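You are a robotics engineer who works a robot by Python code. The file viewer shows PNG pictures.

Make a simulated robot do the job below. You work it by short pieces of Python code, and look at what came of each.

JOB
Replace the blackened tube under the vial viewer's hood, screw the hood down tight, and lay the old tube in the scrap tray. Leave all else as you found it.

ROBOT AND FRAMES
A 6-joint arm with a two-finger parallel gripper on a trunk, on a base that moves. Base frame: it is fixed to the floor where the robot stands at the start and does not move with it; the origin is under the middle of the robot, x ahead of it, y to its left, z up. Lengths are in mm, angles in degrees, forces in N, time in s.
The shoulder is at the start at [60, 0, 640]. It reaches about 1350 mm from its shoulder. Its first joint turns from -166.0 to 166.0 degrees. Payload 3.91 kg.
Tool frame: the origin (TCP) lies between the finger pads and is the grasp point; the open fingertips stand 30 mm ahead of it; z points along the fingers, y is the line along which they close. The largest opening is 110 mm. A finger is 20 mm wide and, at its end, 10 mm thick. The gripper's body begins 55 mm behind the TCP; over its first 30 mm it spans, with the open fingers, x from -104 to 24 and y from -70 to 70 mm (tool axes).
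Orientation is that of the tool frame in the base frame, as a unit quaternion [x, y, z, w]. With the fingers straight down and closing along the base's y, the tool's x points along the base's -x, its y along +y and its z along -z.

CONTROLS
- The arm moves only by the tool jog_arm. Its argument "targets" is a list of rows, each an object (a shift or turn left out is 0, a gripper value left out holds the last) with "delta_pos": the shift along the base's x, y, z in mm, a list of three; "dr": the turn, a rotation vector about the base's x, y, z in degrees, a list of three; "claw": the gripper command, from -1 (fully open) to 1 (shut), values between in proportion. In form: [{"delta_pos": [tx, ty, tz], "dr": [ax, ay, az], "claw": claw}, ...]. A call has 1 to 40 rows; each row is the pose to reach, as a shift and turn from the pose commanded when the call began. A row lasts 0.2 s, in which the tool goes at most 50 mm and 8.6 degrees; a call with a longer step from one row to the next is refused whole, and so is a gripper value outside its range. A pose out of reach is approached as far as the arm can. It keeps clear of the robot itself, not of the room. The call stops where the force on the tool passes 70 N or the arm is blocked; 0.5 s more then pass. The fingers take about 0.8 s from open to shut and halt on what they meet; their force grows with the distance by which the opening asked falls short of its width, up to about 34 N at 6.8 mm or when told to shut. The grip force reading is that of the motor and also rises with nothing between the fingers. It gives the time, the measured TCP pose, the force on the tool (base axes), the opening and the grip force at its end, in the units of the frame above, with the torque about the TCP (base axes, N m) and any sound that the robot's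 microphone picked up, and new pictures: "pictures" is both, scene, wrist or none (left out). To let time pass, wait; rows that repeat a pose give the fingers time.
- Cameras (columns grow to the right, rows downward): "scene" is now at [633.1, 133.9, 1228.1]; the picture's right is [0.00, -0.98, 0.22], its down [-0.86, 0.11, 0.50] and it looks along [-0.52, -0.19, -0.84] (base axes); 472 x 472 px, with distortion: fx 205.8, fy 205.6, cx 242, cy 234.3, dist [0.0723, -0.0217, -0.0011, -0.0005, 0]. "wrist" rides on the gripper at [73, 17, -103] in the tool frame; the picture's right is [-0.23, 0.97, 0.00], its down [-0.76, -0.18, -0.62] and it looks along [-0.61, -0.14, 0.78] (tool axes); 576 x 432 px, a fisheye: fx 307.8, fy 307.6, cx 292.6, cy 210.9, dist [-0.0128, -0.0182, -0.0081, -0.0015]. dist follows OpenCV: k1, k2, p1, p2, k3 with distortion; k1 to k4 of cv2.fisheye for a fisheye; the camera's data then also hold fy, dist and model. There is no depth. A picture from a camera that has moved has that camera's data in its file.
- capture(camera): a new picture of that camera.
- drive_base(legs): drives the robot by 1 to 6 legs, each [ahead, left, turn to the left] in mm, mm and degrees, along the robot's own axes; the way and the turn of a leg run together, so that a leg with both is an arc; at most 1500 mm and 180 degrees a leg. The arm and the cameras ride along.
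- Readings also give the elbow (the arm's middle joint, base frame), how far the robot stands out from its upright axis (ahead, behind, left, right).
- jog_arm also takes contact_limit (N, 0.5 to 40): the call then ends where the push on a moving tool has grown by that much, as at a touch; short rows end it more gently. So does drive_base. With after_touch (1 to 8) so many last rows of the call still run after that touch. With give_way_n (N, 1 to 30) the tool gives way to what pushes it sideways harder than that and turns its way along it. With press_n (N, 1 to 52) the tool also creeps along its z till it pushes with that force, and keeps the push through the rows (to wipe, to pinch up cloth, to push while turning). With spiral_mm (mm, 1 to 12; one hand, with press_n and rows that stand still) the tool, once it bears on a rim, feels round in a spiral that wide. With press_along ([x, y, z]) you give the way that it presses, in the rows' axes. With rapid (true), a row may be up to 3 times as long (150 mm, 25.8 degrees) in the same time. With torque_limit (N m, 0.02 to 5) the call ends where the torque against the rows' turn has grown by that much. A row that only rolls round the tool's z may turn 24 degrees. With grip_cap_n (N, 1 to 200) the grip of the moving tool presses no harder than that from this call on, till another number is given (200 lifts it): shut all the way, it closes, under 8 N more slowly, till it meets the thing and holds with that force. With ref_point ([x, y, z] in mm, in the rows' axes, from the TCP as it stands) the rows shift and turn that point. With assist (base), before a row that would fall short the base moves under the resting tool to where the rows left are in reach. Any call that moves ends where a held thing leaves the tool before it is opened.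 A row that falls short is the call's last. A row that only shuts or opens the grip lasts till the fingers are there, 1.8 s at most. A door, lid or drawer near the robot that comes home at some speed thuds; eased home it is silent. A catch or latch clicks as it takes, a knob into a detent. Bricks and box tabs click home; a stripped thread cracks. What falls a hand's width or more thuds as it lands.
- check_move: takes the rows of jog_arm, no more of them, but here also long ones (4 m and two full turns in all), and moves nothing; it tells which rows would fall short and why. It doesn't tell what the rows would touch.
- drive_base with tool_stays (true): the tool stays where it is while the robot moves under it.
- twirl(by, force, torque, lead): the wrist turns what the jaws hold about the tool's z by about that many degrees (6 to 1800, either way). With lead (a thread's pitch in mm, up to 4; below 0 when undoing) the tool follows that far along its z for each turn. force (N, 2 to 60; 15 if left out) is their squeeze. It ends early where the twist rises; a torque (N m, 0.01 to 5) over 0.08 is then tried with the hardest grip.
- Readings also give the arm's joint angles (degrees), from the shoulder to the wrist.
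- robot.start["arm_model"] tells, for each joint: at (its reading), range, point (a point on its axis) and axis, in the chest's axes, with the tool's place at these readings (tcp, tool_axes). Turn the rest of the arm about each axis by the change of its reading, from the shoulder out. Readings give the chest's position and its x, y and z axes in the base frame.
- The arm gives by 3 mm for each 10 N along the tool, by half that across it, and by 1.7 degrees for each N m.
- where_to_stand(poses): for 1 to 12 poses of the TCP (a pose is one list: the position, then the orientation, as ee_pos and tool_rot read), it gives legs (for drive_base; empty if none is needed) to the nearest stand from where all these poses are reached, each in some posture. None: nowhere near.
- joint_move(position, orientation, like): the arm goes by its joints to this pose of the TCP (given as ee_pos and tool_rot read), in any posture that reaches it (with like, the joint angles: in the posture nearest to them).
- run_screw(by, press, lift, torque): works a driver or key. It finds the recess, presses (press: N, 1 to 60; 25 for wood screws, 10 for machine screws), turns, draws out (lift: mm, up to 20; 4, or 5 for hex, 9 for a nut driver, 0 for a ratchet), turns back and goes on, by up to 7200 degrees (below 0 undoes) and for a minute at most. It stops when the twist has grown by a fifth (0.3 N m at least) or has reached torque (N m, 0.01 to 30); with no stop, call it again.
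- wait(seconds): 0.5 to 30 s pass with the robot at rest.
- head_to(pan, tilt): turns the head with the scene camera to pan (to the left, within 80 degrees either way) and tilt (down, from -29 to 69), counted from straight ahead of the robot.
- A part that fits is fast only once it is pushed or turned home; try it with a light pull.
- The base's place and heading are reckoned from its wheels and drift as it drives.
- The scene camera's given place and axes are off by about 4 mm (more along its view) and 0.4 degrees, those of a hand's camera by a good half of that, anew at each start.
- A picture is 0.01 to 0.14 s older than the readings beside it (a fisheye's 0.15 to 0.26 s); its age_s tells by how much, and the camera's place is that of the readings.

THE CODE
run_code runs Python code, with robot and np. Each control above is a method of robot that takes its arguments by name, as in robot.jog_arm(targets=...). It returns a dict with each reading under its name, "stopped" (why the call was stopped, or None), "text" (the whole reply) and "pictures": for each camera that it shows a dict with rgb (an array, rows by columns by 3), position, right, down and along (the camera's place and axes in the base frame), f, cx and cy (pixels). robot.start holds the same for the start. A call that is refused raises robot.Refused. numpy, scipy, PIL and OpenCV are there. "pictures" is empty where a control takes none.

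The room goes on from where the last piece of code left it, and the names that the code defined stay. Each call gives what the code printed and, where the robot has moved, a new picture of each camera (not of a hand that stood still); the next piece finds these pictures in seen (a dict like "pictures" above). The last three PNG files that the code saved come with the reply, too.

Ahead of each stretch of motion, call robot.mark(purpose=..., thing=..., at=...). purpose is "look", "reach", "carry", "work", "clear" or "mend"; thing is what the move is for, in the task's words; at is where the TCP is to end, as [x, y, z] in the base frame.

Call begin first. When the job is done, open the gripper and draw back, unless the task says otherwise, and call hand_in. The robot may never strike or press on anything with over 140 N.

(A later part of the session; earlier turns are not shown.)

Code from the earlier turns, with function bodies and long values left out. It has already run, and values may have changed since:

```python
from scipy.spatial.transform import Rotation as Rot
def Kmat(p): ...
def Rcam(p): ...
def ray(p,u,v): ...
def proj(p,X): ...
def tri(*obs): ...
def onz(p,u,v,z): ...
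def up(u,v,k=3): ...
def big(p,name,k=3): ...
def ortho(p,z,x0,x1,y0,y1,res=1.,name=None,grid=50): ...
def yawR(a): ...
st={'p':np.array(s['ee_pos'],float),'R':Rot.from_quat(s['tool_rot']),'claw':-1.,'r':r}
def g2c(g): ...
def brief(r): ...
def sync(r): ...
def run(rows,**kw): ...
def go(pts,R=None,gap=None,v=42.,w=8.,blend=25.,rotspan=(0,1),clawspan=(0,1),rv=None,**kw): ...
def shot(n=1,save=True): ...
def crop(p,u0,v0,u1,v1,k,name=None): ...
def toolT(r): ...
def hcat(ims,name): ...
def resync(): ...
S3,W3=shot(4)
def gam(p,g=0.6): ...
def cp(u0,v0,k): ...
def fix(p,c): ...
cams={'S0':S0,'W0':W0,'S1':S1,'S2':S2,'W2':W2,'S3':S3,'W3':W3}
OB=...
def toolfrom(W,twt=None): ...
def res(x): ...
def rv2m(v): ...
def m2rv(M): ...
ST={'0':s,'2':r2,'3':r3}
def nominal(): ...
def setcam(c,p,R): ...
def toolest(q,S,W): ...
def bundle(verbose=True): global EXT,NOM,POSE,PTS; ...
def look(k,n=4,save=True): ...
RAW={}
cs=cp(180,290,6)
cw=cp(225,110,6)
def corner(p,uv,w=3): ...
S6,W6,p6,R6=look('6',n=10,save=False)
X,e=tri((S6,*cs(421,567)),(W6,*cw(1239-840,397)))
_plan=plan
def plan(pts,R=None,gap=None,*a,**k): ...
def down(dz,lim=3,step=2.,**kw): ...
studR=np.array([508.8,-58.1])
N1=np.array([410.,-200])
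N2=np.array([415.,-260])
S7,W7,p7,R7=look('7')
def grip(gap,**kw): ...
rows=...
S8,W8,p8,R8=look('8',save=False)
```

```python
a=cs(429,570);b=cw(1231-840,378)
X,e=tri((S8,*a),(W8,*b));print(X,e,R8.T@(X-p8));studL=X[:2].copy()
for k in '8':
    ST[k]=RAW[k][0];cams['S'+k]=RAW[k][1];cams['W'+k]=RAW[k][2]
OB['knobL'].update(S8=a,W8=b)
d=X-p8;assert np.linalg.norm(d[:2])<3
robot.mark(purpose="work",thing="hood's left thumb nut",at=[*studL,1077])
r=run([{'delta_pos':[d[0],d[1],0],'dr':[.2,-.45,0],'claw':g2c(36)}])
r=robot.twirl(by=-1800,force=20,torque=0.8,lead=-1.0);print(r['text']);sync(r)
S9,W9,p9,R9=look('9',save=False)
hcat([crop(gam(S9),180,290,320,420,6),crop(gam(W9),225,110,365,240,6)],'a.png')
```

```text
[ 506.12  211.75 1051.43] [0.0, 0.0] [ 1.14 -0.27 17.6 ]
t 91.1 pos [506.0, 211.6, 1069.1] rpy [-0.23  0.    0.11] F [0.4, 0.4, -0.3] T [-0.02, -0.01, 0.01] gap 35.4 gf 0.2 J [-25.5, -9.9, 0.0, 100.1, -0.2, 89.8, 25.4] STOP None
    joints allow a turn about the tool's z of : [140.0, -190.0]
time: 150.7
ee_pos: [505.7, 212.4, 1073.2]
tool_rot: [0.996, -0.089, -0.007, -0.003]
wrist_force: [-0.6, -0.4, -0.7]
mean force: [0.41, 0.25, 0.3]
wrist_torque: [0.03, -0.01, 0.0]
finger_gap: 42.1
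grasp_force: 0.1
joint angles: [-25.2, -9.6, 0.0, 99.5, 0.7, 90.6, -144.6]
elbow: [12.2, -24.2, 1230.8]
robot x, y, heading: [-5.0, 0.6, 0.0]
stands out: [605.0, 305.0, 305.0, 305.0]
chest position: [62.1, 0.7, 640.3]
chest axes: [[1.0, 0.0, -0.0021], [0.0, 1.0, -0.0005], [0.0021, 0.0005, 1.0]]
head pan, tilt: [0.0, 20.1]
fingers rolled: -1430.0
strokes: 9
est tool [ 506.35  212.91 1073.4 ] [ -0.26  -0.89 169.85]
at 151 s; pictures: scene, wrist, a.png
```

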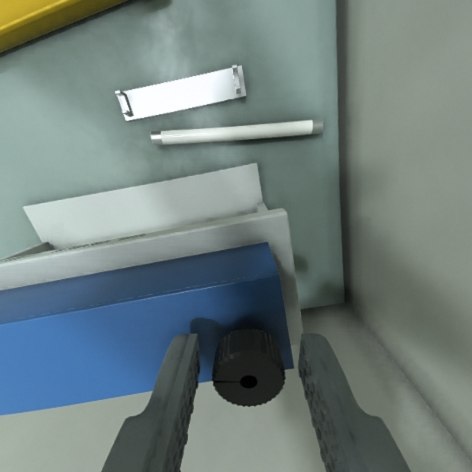

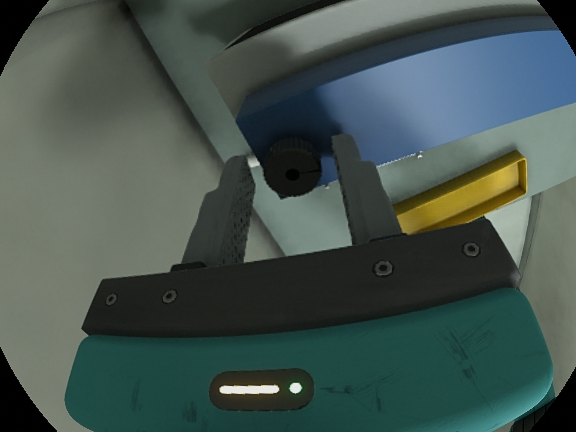

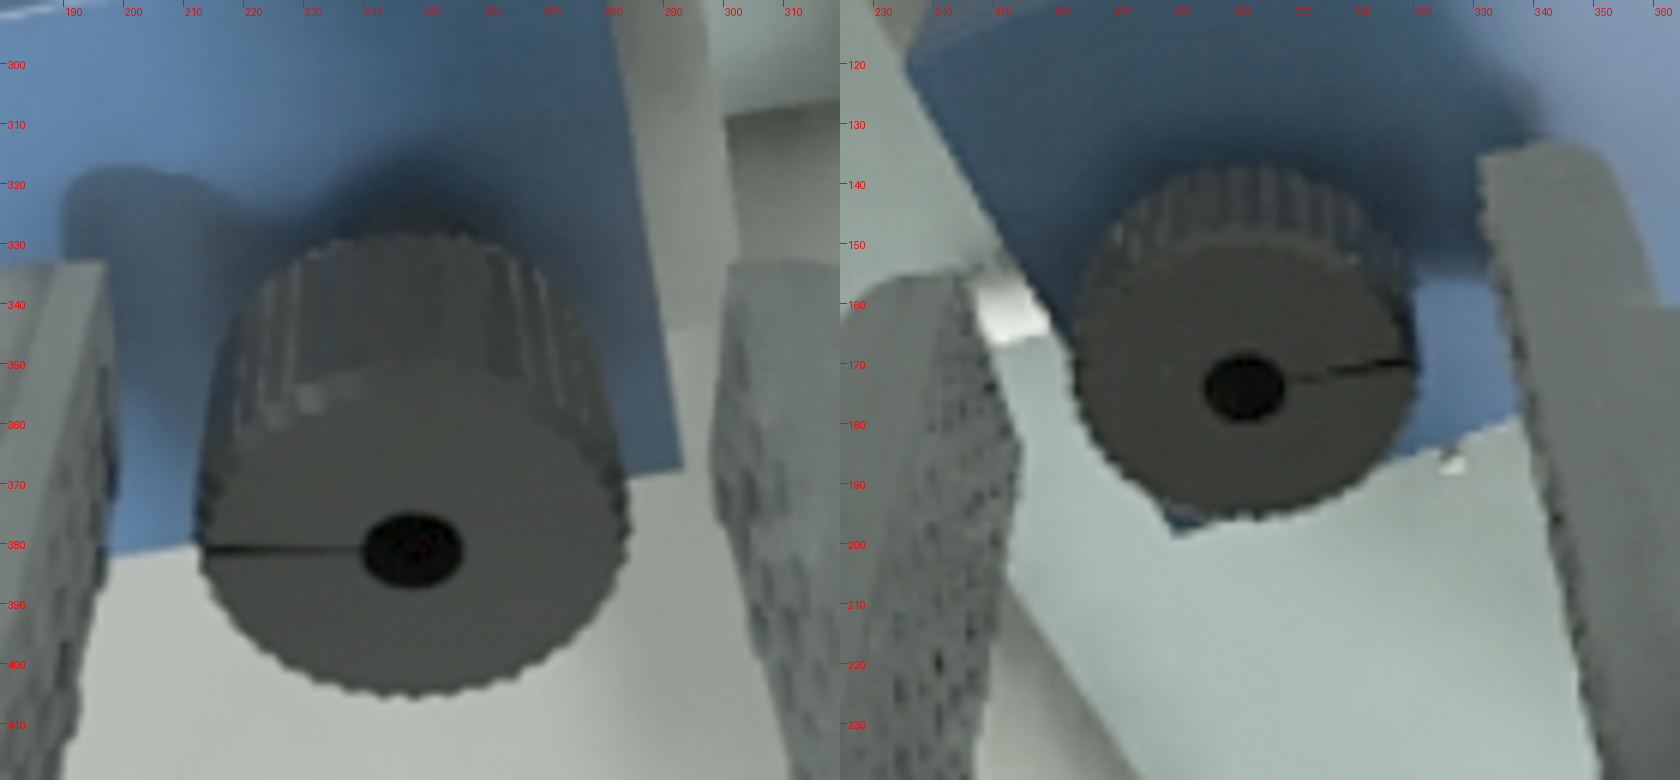

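```python
r=robot.twirl(by=-720,force=20,lead=-1.0);print(r['text']);sync(r)
S10,W10,p10,R10=look('10',save=False)
hcat([crop(gam(S10),180,290,320,420,6),crop(gam(W10),225,110,365,240,6)],'a.png')
for k in RAW:
    q,S,W=RAW[k];print(k,q['head pan, tilt'],Rcam(W).T@(S['position']-W['position']),m2rv((Rcam(W3).T@Rcam(S3)).T@Rcam(W).T@Rcam(S)))
```

```text
time: 161.8
ee_pos: [507.0, 211.6, 1077.7]
tool_rot: [0.996, -0.089, -0.011, -0.001]
wrist_force: [-0.9, 0.2, 0.5]
wrist_torque: [-0.01, 0.01, -0.05]
finger_gap: 27.1
grasp_force: 18.8
joint angles: [-25.1, -9.5, 0.0, 98.8, 0.6, 91.4, -144.6]
elbow: [14.3, -21.2, 1230.2]
robot x, y, heading: [-5.0, 0.6, 0.0]
stands out: [605.0, 305.0, 305.0, 305.0]
chest position: [62.1, 0.8, 640.3]
chest axes: [[1.0, 0.0, -0.0021], [0.0, 1.0, -0.0006], [0.0021, 0.0006, 1.0]]
head pan, tilt: [0.0, 20.1]
fingers rolled: -180.0
strokes: 2
stopped: it has come off its thread and is still held
est tool [ 506.54  212.35 1078.97] [ -0.01  -1.12 169.82]
4 [0.0, 20.1] [ 15.48  74.   146.64] [-0.01  0.11 -0.13]
5 [0.0, 20.1] [ 17.68  76.02 146.3 ] [0.05 0.14 0.03]
6 [0.0, 20.1] [ 18.6   74.48 146.23] [-0.12 -0.07 -0.09]
7 [0.0, 20.1] [ 16.87  74.59 145.7 ] [-0.08  0.08  0.01]
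8 [0.0, 20.1] [ 17.24  76.16 145.62] [ 0.03  0.01 -0.14]
9 [0.0, 20.1] [ 18.31  75.56 145.89] [0.03 0.05 0.04]
10 [0.0, 20.1] [ 18.59  73.95 145.86] [-0.01  0.13 -0.01]
at 162 s; pictures: scene, wrist, a.png
```

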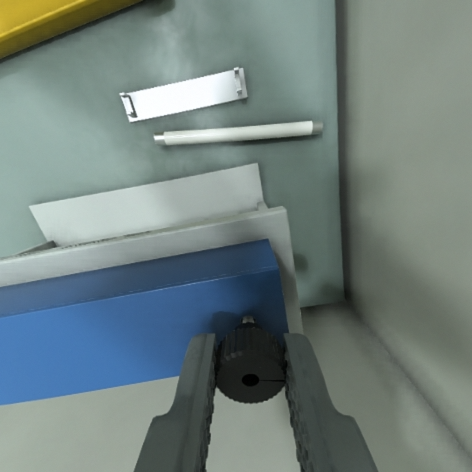

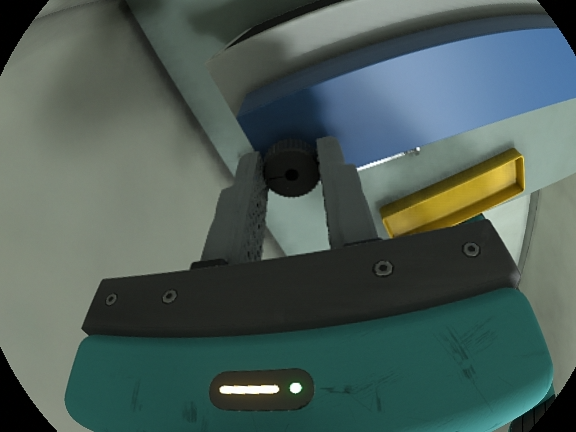

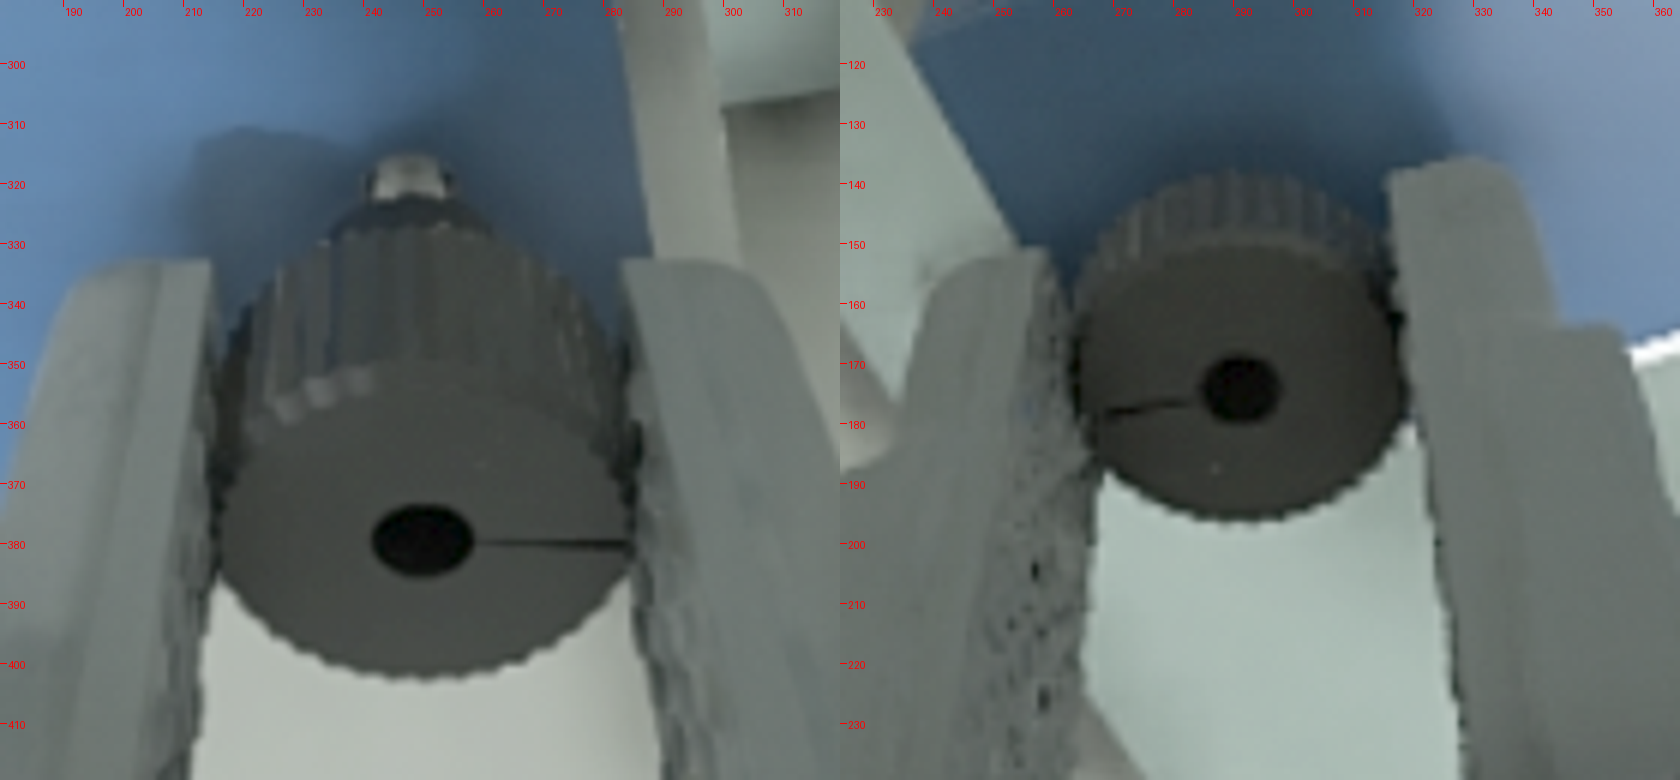

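```python
def adopt(p,R): st['p']=p.copy();st['R']=Rot.from_matrix(R)
adopt(p10,R10)
robot.mark(purpose="carry",thing="hood's left thumb nut",at=[*N2,837])
rows=plan([[506.5,212,1108],[N2[0],N2[1],1090],[*N2,845]],R=yawR(120),blend=[18,110],rotspan=(.03,.6),v=45)
print(len(rows),robot.check_move(targets=rows)['text'])
r=run(rows)
r=down(12,3,2)
S11,W11,p11,R11=look('11',save=False)
hcat([crop(gam(S11),180,290,320,420,6),crop(gam(W11),225,110,365,240,6)],'a.png')
```

```text
18 every row is in reach
t 166.4 pos [414.4, -262.0, 845.3] rpy [ -0.06   0.1  120.  ] F [0.1, -0.5, -0.7] T [0.04, 0.01, 0.02] gap 26.8 gf 33.2 J [36.5, -12.3, 0.0, 126.0, 0.0, 66.2, -156.5] STOP None
    joints allow a turn about the tool's z of : [320.0, -10.0]
t 168.1 pos [416.0, -260.3, 837.9] rpy [  0.04   0.16 120.  ] F [-0.6, -0.8, -0.4] T [0.0, -0.03, -0.03] gap 26.8 gf 32.9 J [36.2, -12.0, 0.0, 126.6, 0.0, 65.3, -156.2] STOP stopped in row 6: the force on the tool changed by as much as was asked; the commanded pose now lies on the row's line, as far along as the tool got
    joints allow a turn about the tool's z of : [320.0, -10.0]
    stopped in row 6 : the force on the tool changed by as much as was asked; the commanded pose now lies on the row's line, as far along as the tool got
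est tool [ 416.53 -259.53  837.88] [  0.05   0.06 120.07]
at 168 s; pictures: scene, wrist, a.png
```

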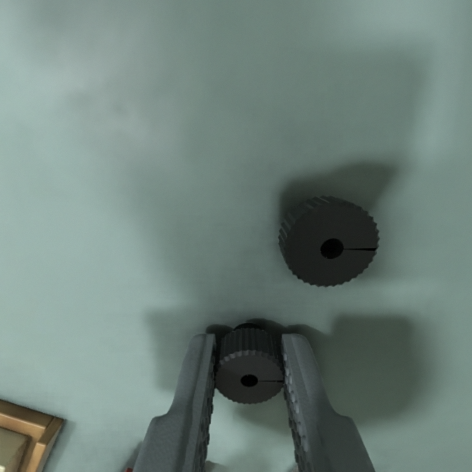

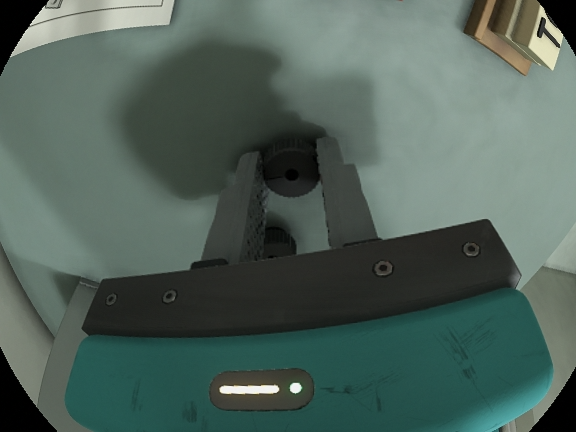

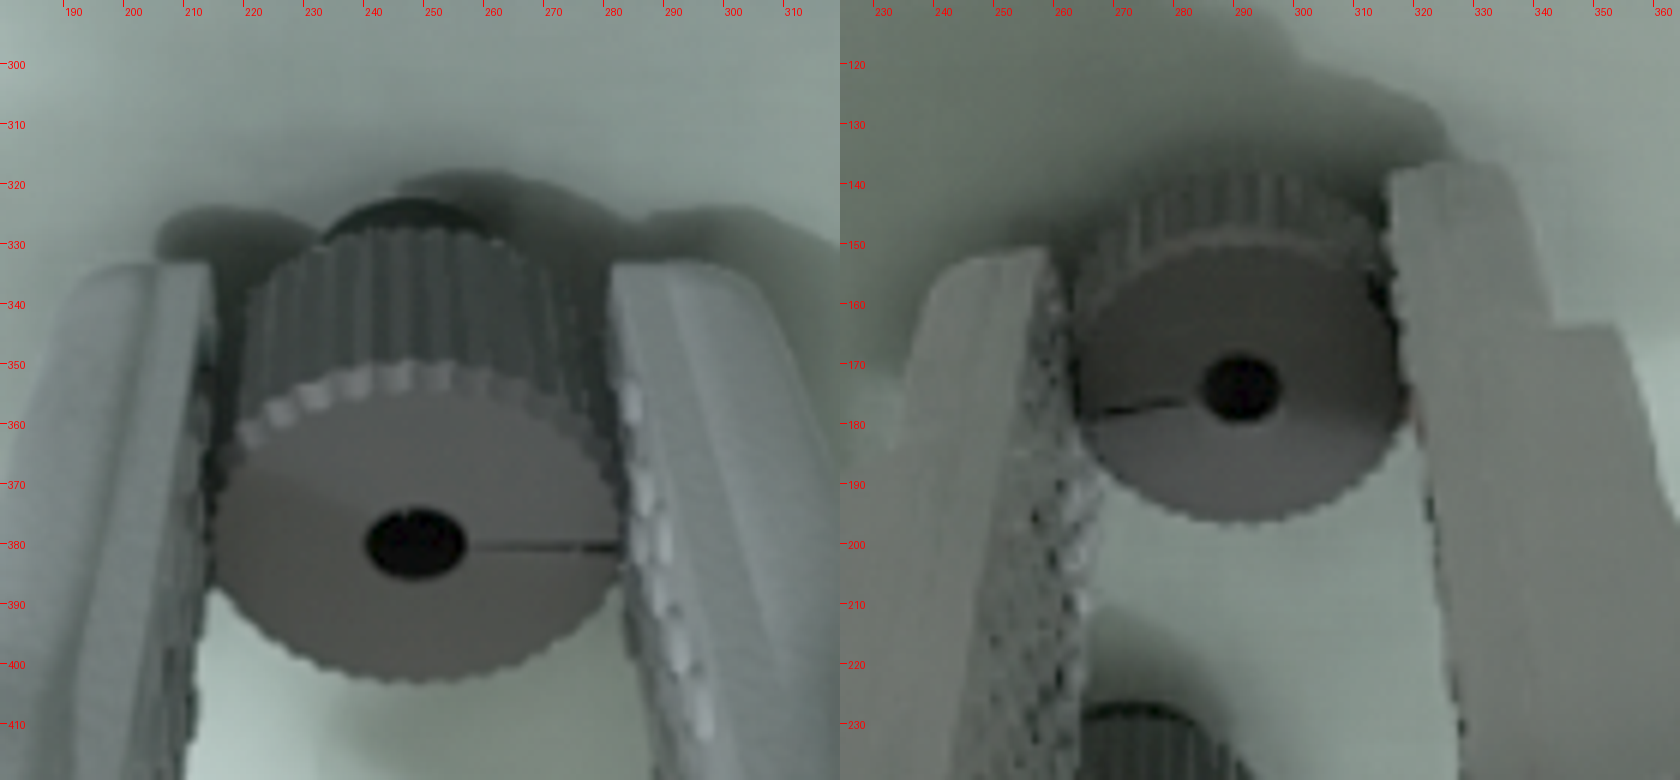

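```python
N2pose=(p11.copy(),R11.copy());adopt(p11,R11)
robot.mark(purpose="clear",thing="hood's left thumb nut",at=p11.tolist())
grip(44)
HC=(studL+studR)/2;HY=90+np.degrees(np.arctan2(studR[0]-studL[0],studL[1]-studR[1]));print(HC,HY)
robot.mark(purpose="reach",thing="hood",at=[*HC,1040])
rows=plan([[p11[0],p11[1],1110],[*HC,1110],[*HC,1040]],R=yawR(HY),gap=76,blend=[90,40],rotspan=(.15,.85),clawspan=(.2,.7),v=45)
print(len(rows),robot.check_move(targets=rows)['text'])
r=run(rows)
S12,W12,p12,R12=look('12')
```

```text
t 168.7 pos [415.9, -262.2, 837.3] rpy [  0.04   0.16 120.  ] F [-0.5, -0.1, 0.4] T [0.01, -0.01, 0.02] gap 43.8 gf 0.0 J [36.3, -11.9, 0.0, 126.5, 0.0, 65.3, -156.3] STOP None
    mean force : [-0.02, -0.08, 0.18]
    joints allow a turn about the tool's z of : [320.0, -10.0]
[507.46  76.82] 90.5683919122487
17 every row is in reach
t 172.6 pos [506.0, 74.9, 1039.5] rpy [-0.08  0.24 90.4 ] F [-0.5, 0.3, 0.1] T [-0.03, -0.01, -0.02] gap 74.9 gf 0.0 J [-9.7, -14.0, 0.0, 106.8, -0.2, 87.0, -80.8] STOP None
    joints allow a turn about the tool's z of : [250.0, -90.0]
est tool [ 506.47   75.21 1040.44] [-0.11  0.2  90.51]
at 173 s; pictures: scene, wrist, scene.png, wrist.png
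```

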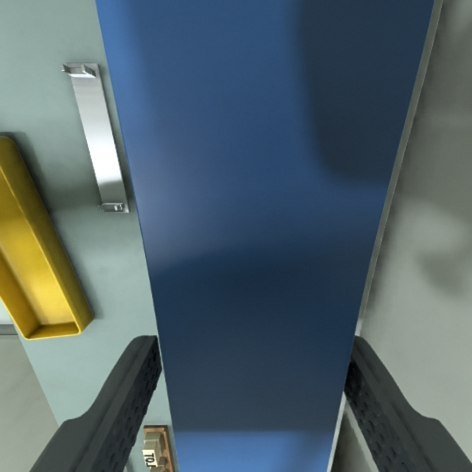

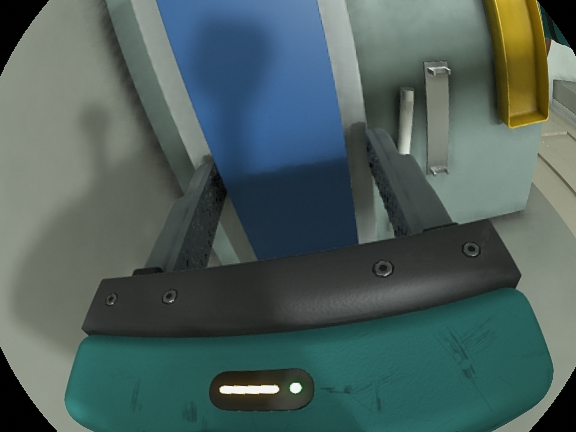

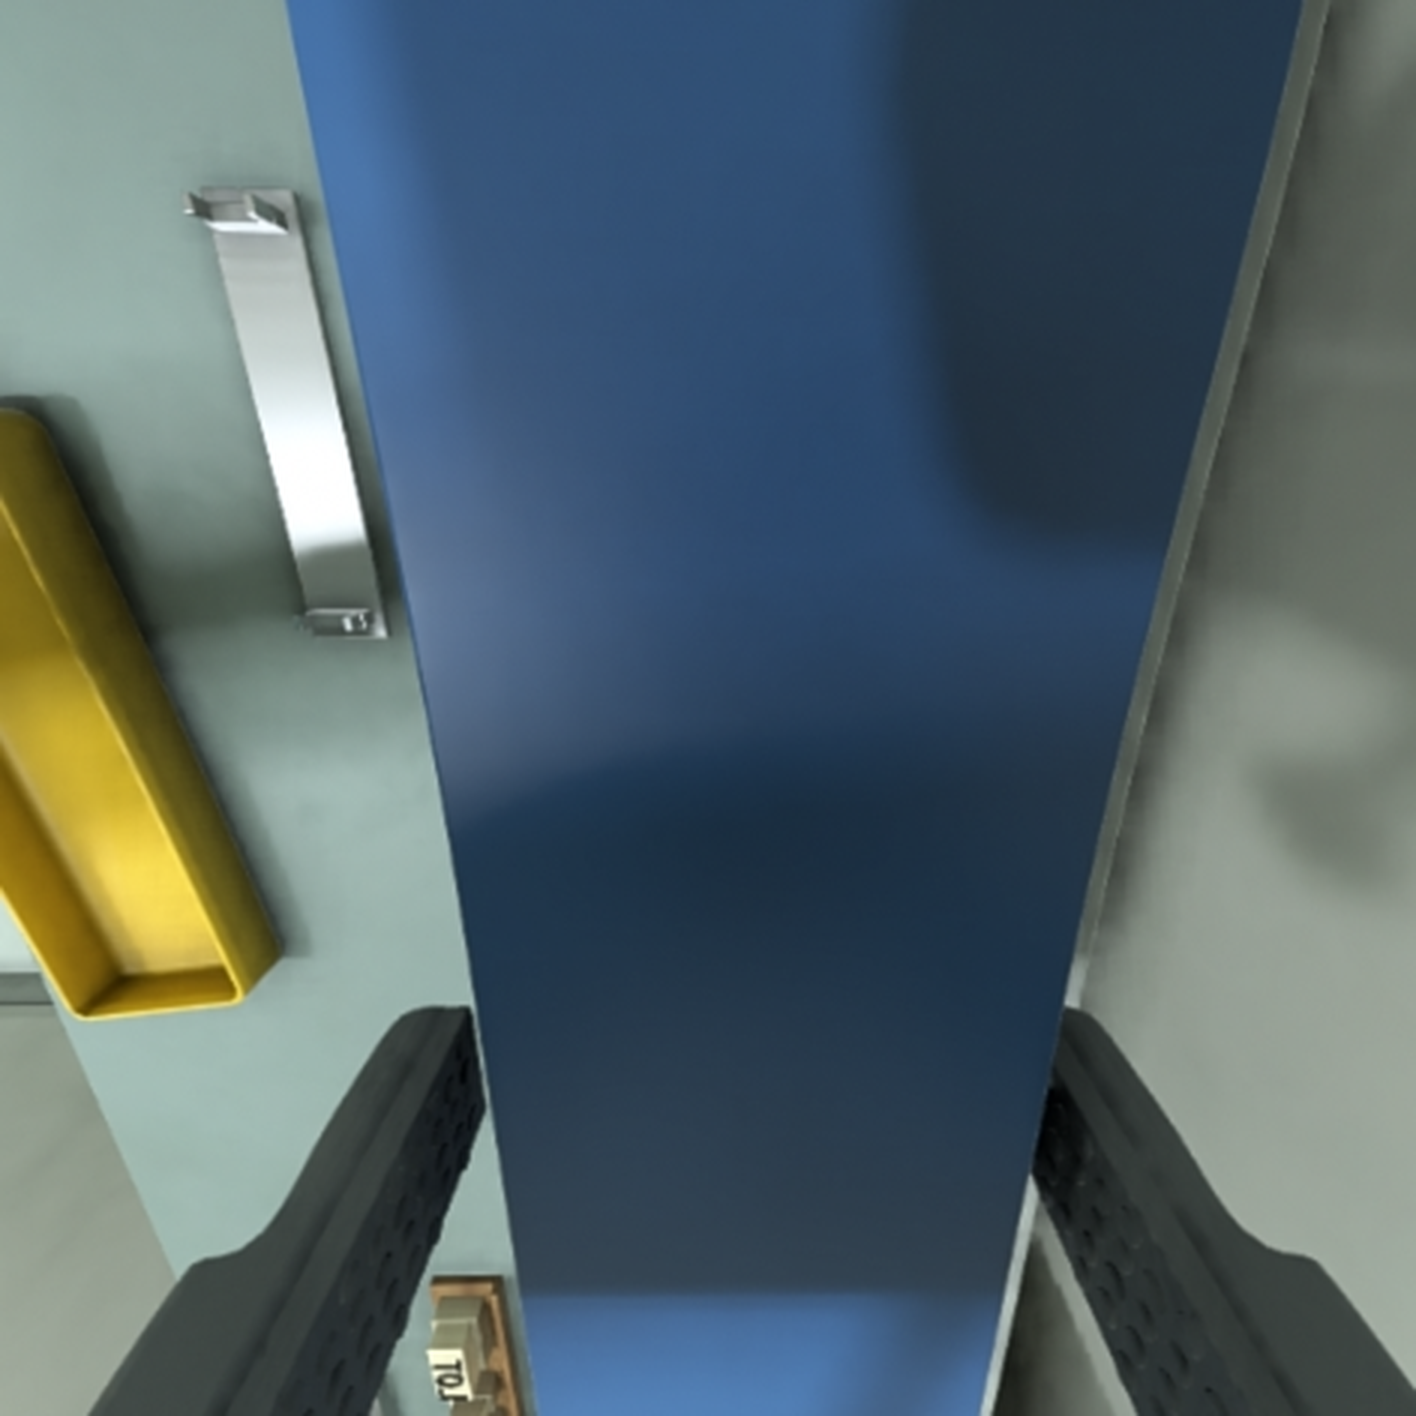

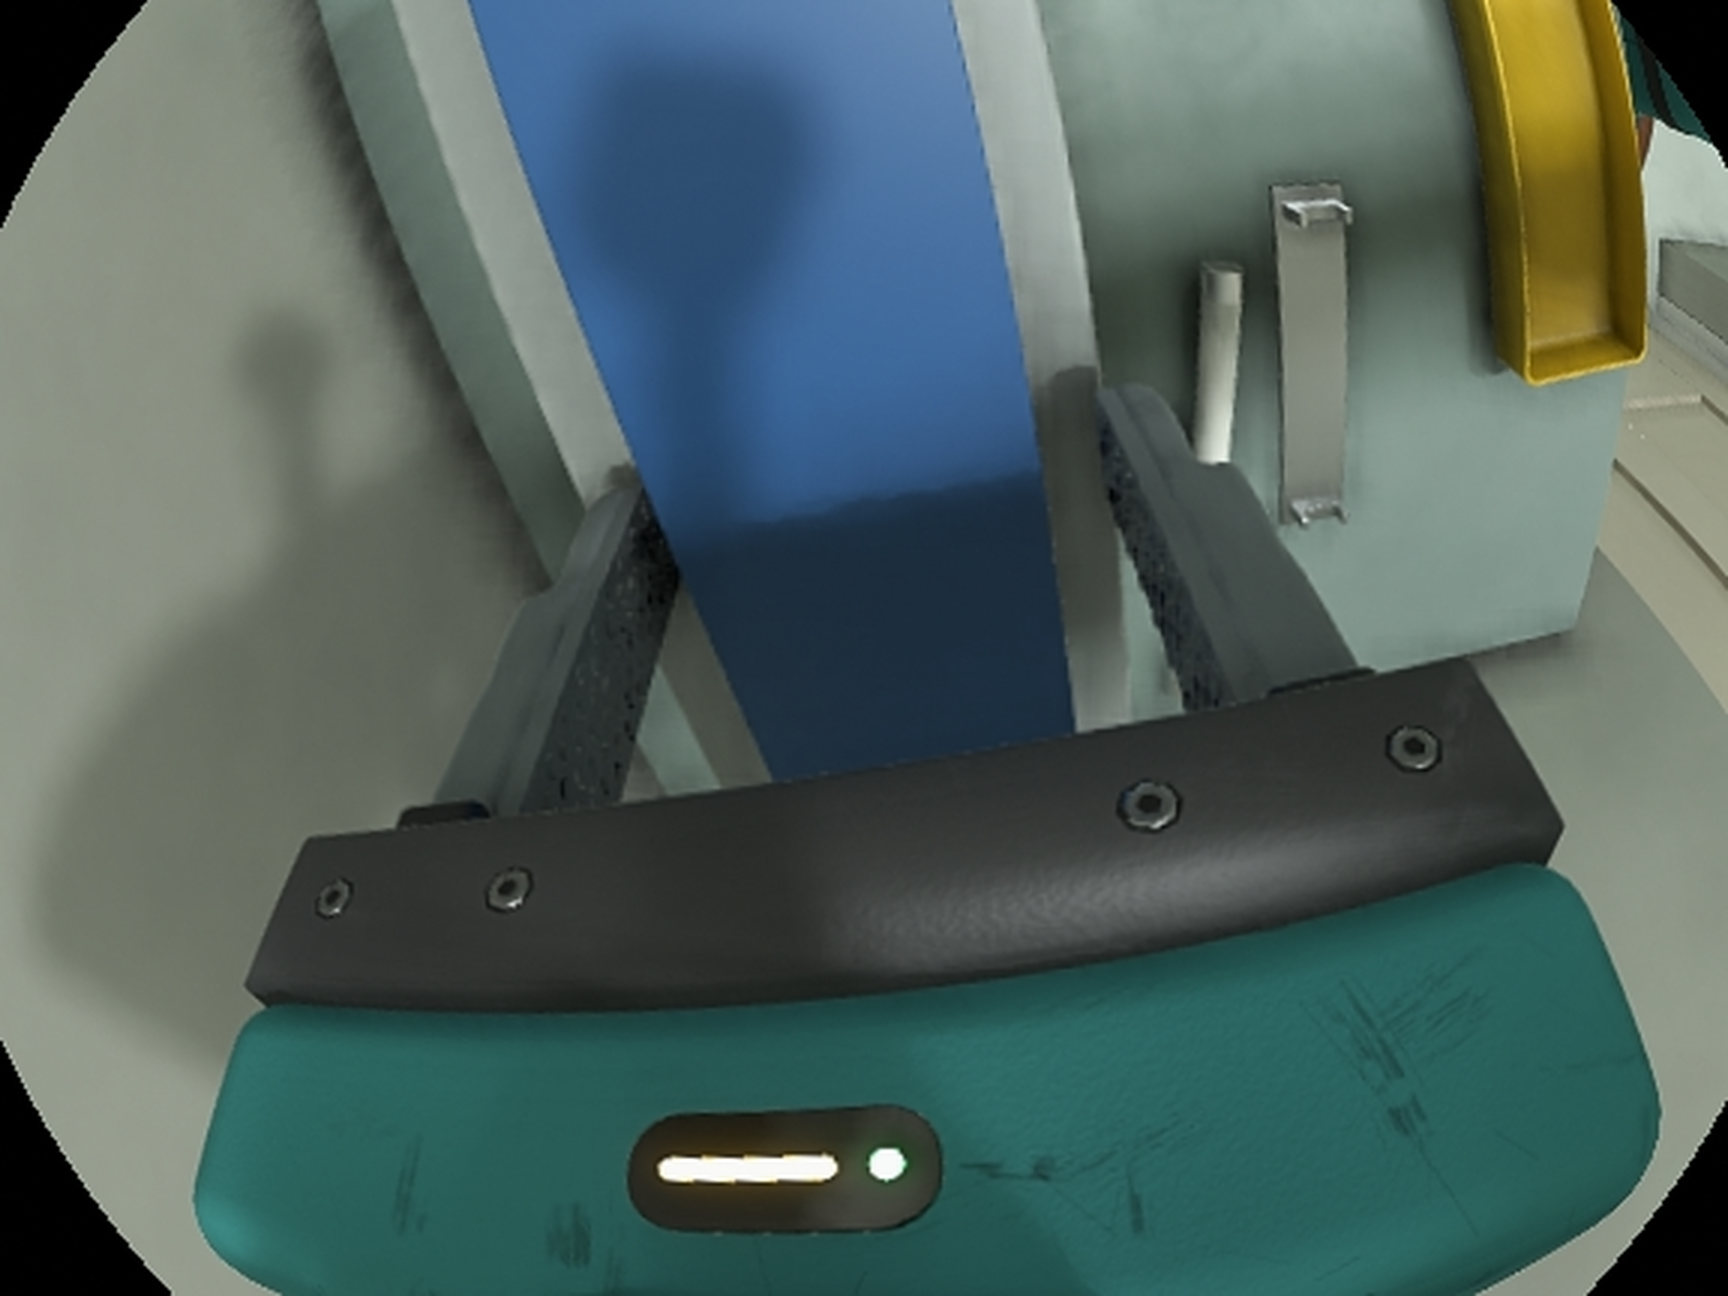

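```python
from scipy.ndimage import map_coordinates,gaussian_filter1d
def samp(p,X):
    uv=proj(p,X);return np.stack([map_coordinates(p['rgb'][:,:,c].astype(float),[uv[:,1],uv[:,0]],order=1,cval=np.nan) for c in range(3)],1)
def edge(p,x0,z,ys,w=4,slope=-0.01,yc=77.):
    out=[]
    for y in ys:
        xs=np.arange(-w-1,w+1,.1)+x0+slope*(y-yc)
        v=np.mean([samp(p,np.c_[xs+slope*dy,np.full_like(xs,y+dy),np.full_like(xs,z)]) for dy in(-2,-1,0,1,2)],0)
        if np.isnan(v).any(): continue
        g=np.linalg.norm(gaussian_filter1d(v,4,axis=0,order=1),axis=1);g[:10]=0;g[-10:]=0
        out.append((y,xs[g.argmax()]))
    out=np.array(out);c=np.polyfit(out[:,0]-yc,out[:,1],1);e=out[:,1]-np.polyval(c,out[:,0]-yc)
    return np.array([c[1],-np.degrees(c[0]),e.std(),len(out)])
def hoodedges(S,W,zt=1032):
    print('W hood near',edge(W,480,zt,np.arange(10,135,5)),'far',edge(W,535,zt,np.arange(10,135,5)))
    print('W plate near',edge(W,463,991,np.arange(10,65,5)),'far',edge(W,566,991,np.arange(10,65,5)))
    if S is not None: print('S hood near',edge(S,480,zt,np.arange(110,175,5)),'far',edge(S,535,zt,np.arange(110,175,5),w=1.5))
hoodedges(S12,W12)
```

```text
W hood near [479.94   1.41   1.09  25.  ] far [535.16   0.55   0.23  25.  ]
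W plate near [464.2    0.6    0.09  11.  ] far [566.13   0.42   0.06  11.  ]
S hood near [480.94   2.24   0.64  13.  ] far [534.85   0.74   0.03  13.  ]
at 173 s; pictures: none, as the robot has not moved
```

```python
r=run([{'delta_pos':[1.2,1.2,0],'dr':[.1,-.2,.05],'claw':g2c(66)},{'delta_pos':[1.2,1.2,0],'dr':[.1,-.2,.05],'claw':1}],grip_cap_n=28)
S13,W13,p13,R13=look('13',n=8,save=False);hoodedges(S13,W13)
```

```text
t 173.9 pos [507.4, 77.0, 1038.8] rpy [-0.32  0.16 90.49] F [-0.8, 0.1, -0.1] T [0.13, 0.07, 0.04] gap 55.8 gf 27.2 J [-9.8, -14.0, 0.0, 106.8, -0.2, 86.8, -80.7] STOP None
    joints allow a turn about the tool's z of : [250.0, -90.0]
est tool [ 507.36   77.34 1039.59] [-0.31  0.17 90.56]
W hood near [479.34   0.81   0.8   25.  ] far [534.44   0.93   0.67  25.  ]
W plate near [463.85   0.64   0.05  11.  ] far [565.48   0.6    0.07  11.  ]
S hood near [480.28   1.47   0.23  13.  ] far [534.01   0.83   0.03  13.  ]
at 174 s; pictures: scene, wrist
```

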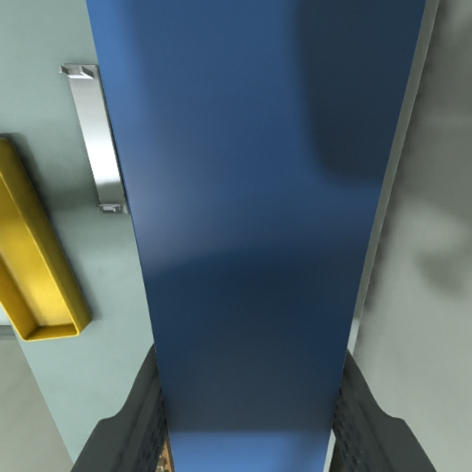

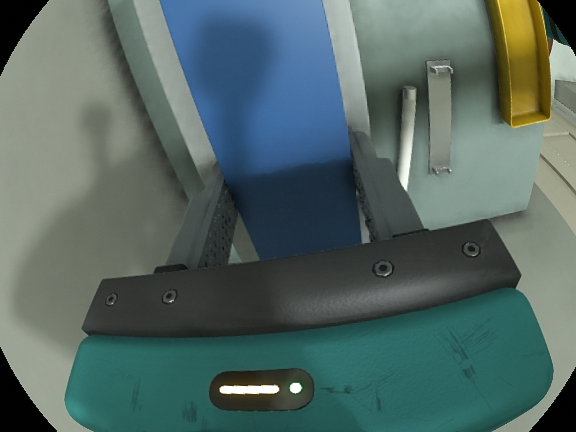

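```python
adopt(p13,R13);HP=np.array([332.,-130])
robot.mark(purpose="carry",thing="hood",at=[*HP,848])
r=run([{'delta_pos':[0,0,z]} for z in(3,8,13)],contact_limit=14)
if not r['stopped']:
    rows=plan([[p13[0],p13[1],1125],[*HP,1110],[*HP,857]],R=yawR(HY),blend=[25,100],rotspan=(.2,.8),v=40)
    print(len(rows),robot.check_move(targets=rows)['text'])
    r=run(rows)
    if not r['stopped']: r=down(14,4,2)
S14,W14,p14,R14=look('14',save=False)
```

```text
t 175.1 pos [507.3, 77.4, 1052.6] rpy [-0.32  0.16 90.49] F [-0.2, 0.1, -1.8] T [0.0, 0.0, 0.01] gap 55.8 gf 27.8 J [-9.9, -13.9, 0.0, 105.3, -0.2, 88.2, -80.6] STOP None
    joints allow a turn about the tool's z of : [250.0, -90.0]
16 every row is in reach
t 178.8 pos [331.6, -131.2, 856.9] rpy [ 0.    0.   90.65] F [-0.2, -0.7, -1.8] T [0.01, -0.04, 0.02] gap 55.8 gf 27.5 J [25.8, -27.6, 0.0, 135.5, 0.1, 72.1, -116.5] STOP None
    joints allow a turn about the tool's z of : [280.0, -50.0]
t 180.7 pos [332.7, -130.9, 849.2] rpy [-0.08  0.08 90.65] F [-0.6, -0.5, -0.2] T [-0.25, -0.04, -0.04] gap 55.8 gf 27.5 J [25.6, -27.4, 0.0, 136.2, -0.1, 71.1, -116.2] STOP stopped in row 7: the force on the tool changed by as much as was asked; the commanded pose now lies on the row's line, as far along as the tool got
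    joints allow a turn about the tool's z of : [280.0, -50.0]
    stopped in row 7 : the force on the tool changed by as much as was asked; the commanded pose now lies on the row's line, as far along as the tool got
est tool [ 332.76 -130.15  849.66] [-0.06  0.09 90.68]
at 181 s; pictures: scene, wrist
```

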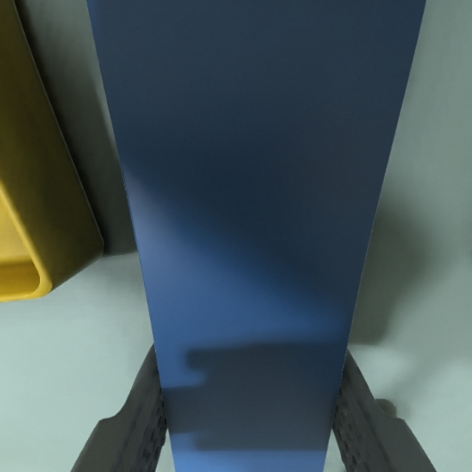

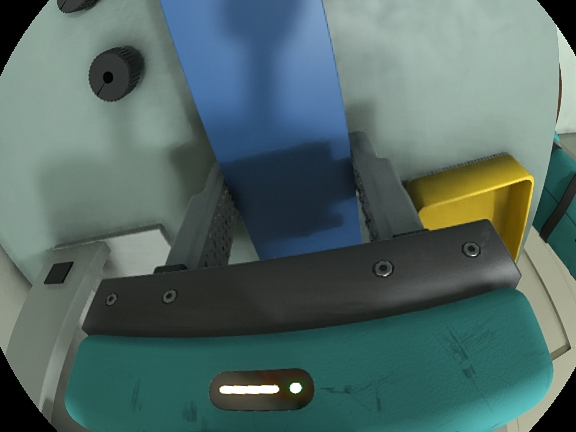

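```python
HOODpose=(p14.copy(),R14.copy());adopt(p14,R14)
robot.mark(purpose="clear",thing="hood",at=p14.tolist())
r=grip(76)
S15,W15,p15,R15=look('15',save=False)
robot.mark(purpose="reach",thing="blackened tube",at=[*HC,1035])
rows=plan([[p14[0],p14[1],1115],[*HC,1120],[*HC,1095]],R=yawR(HY),gap=34,blend=[90,20],clawspan=(.3,.8),v=45)
r=run(rows)
S16,W16,p16,R16=look('16',n=8)
```

```text
t 182.0 pos [332.4, -130.7, 848.3] rpy [ 0.    0.16 90.65] F [-0.2, -0.3, 0.2] T [0.03, 0.0, 0.02] gap 75.7 gf 0.0 J [25.7, -27.3, 0.0, 136.2, -0.1, 71.1, -116.3] STOP None
    mean force : [-0.24, -0.13, -0.09]
    joints allow a turn about the tool's z of : [280.0, -50.0]
est tool [ 333.03 -130.5   849.09] [ 0.02  0.15 90.67]
t 185.2 pos [507.0, 76.4, 1095.0] rpy [ 0.16 -0.16 90.49] F [-0.1, 0.0, -0.1] T [-0.03, 0.0, -0.02] gap 33.9 gf 0.0 J [-9.6, -13.5, 0.0, 100.6, 0.1, 92.9, -81.0] STOP None
    joints allow a turn about the tool's z of : [250.0, -90.0]
est tool [ 506.95   76.43 1095.3 ] [ 0.16 -0.11 90.59]
at 185 s; pictures: scene, wrist, scene.png, wrist.png
```

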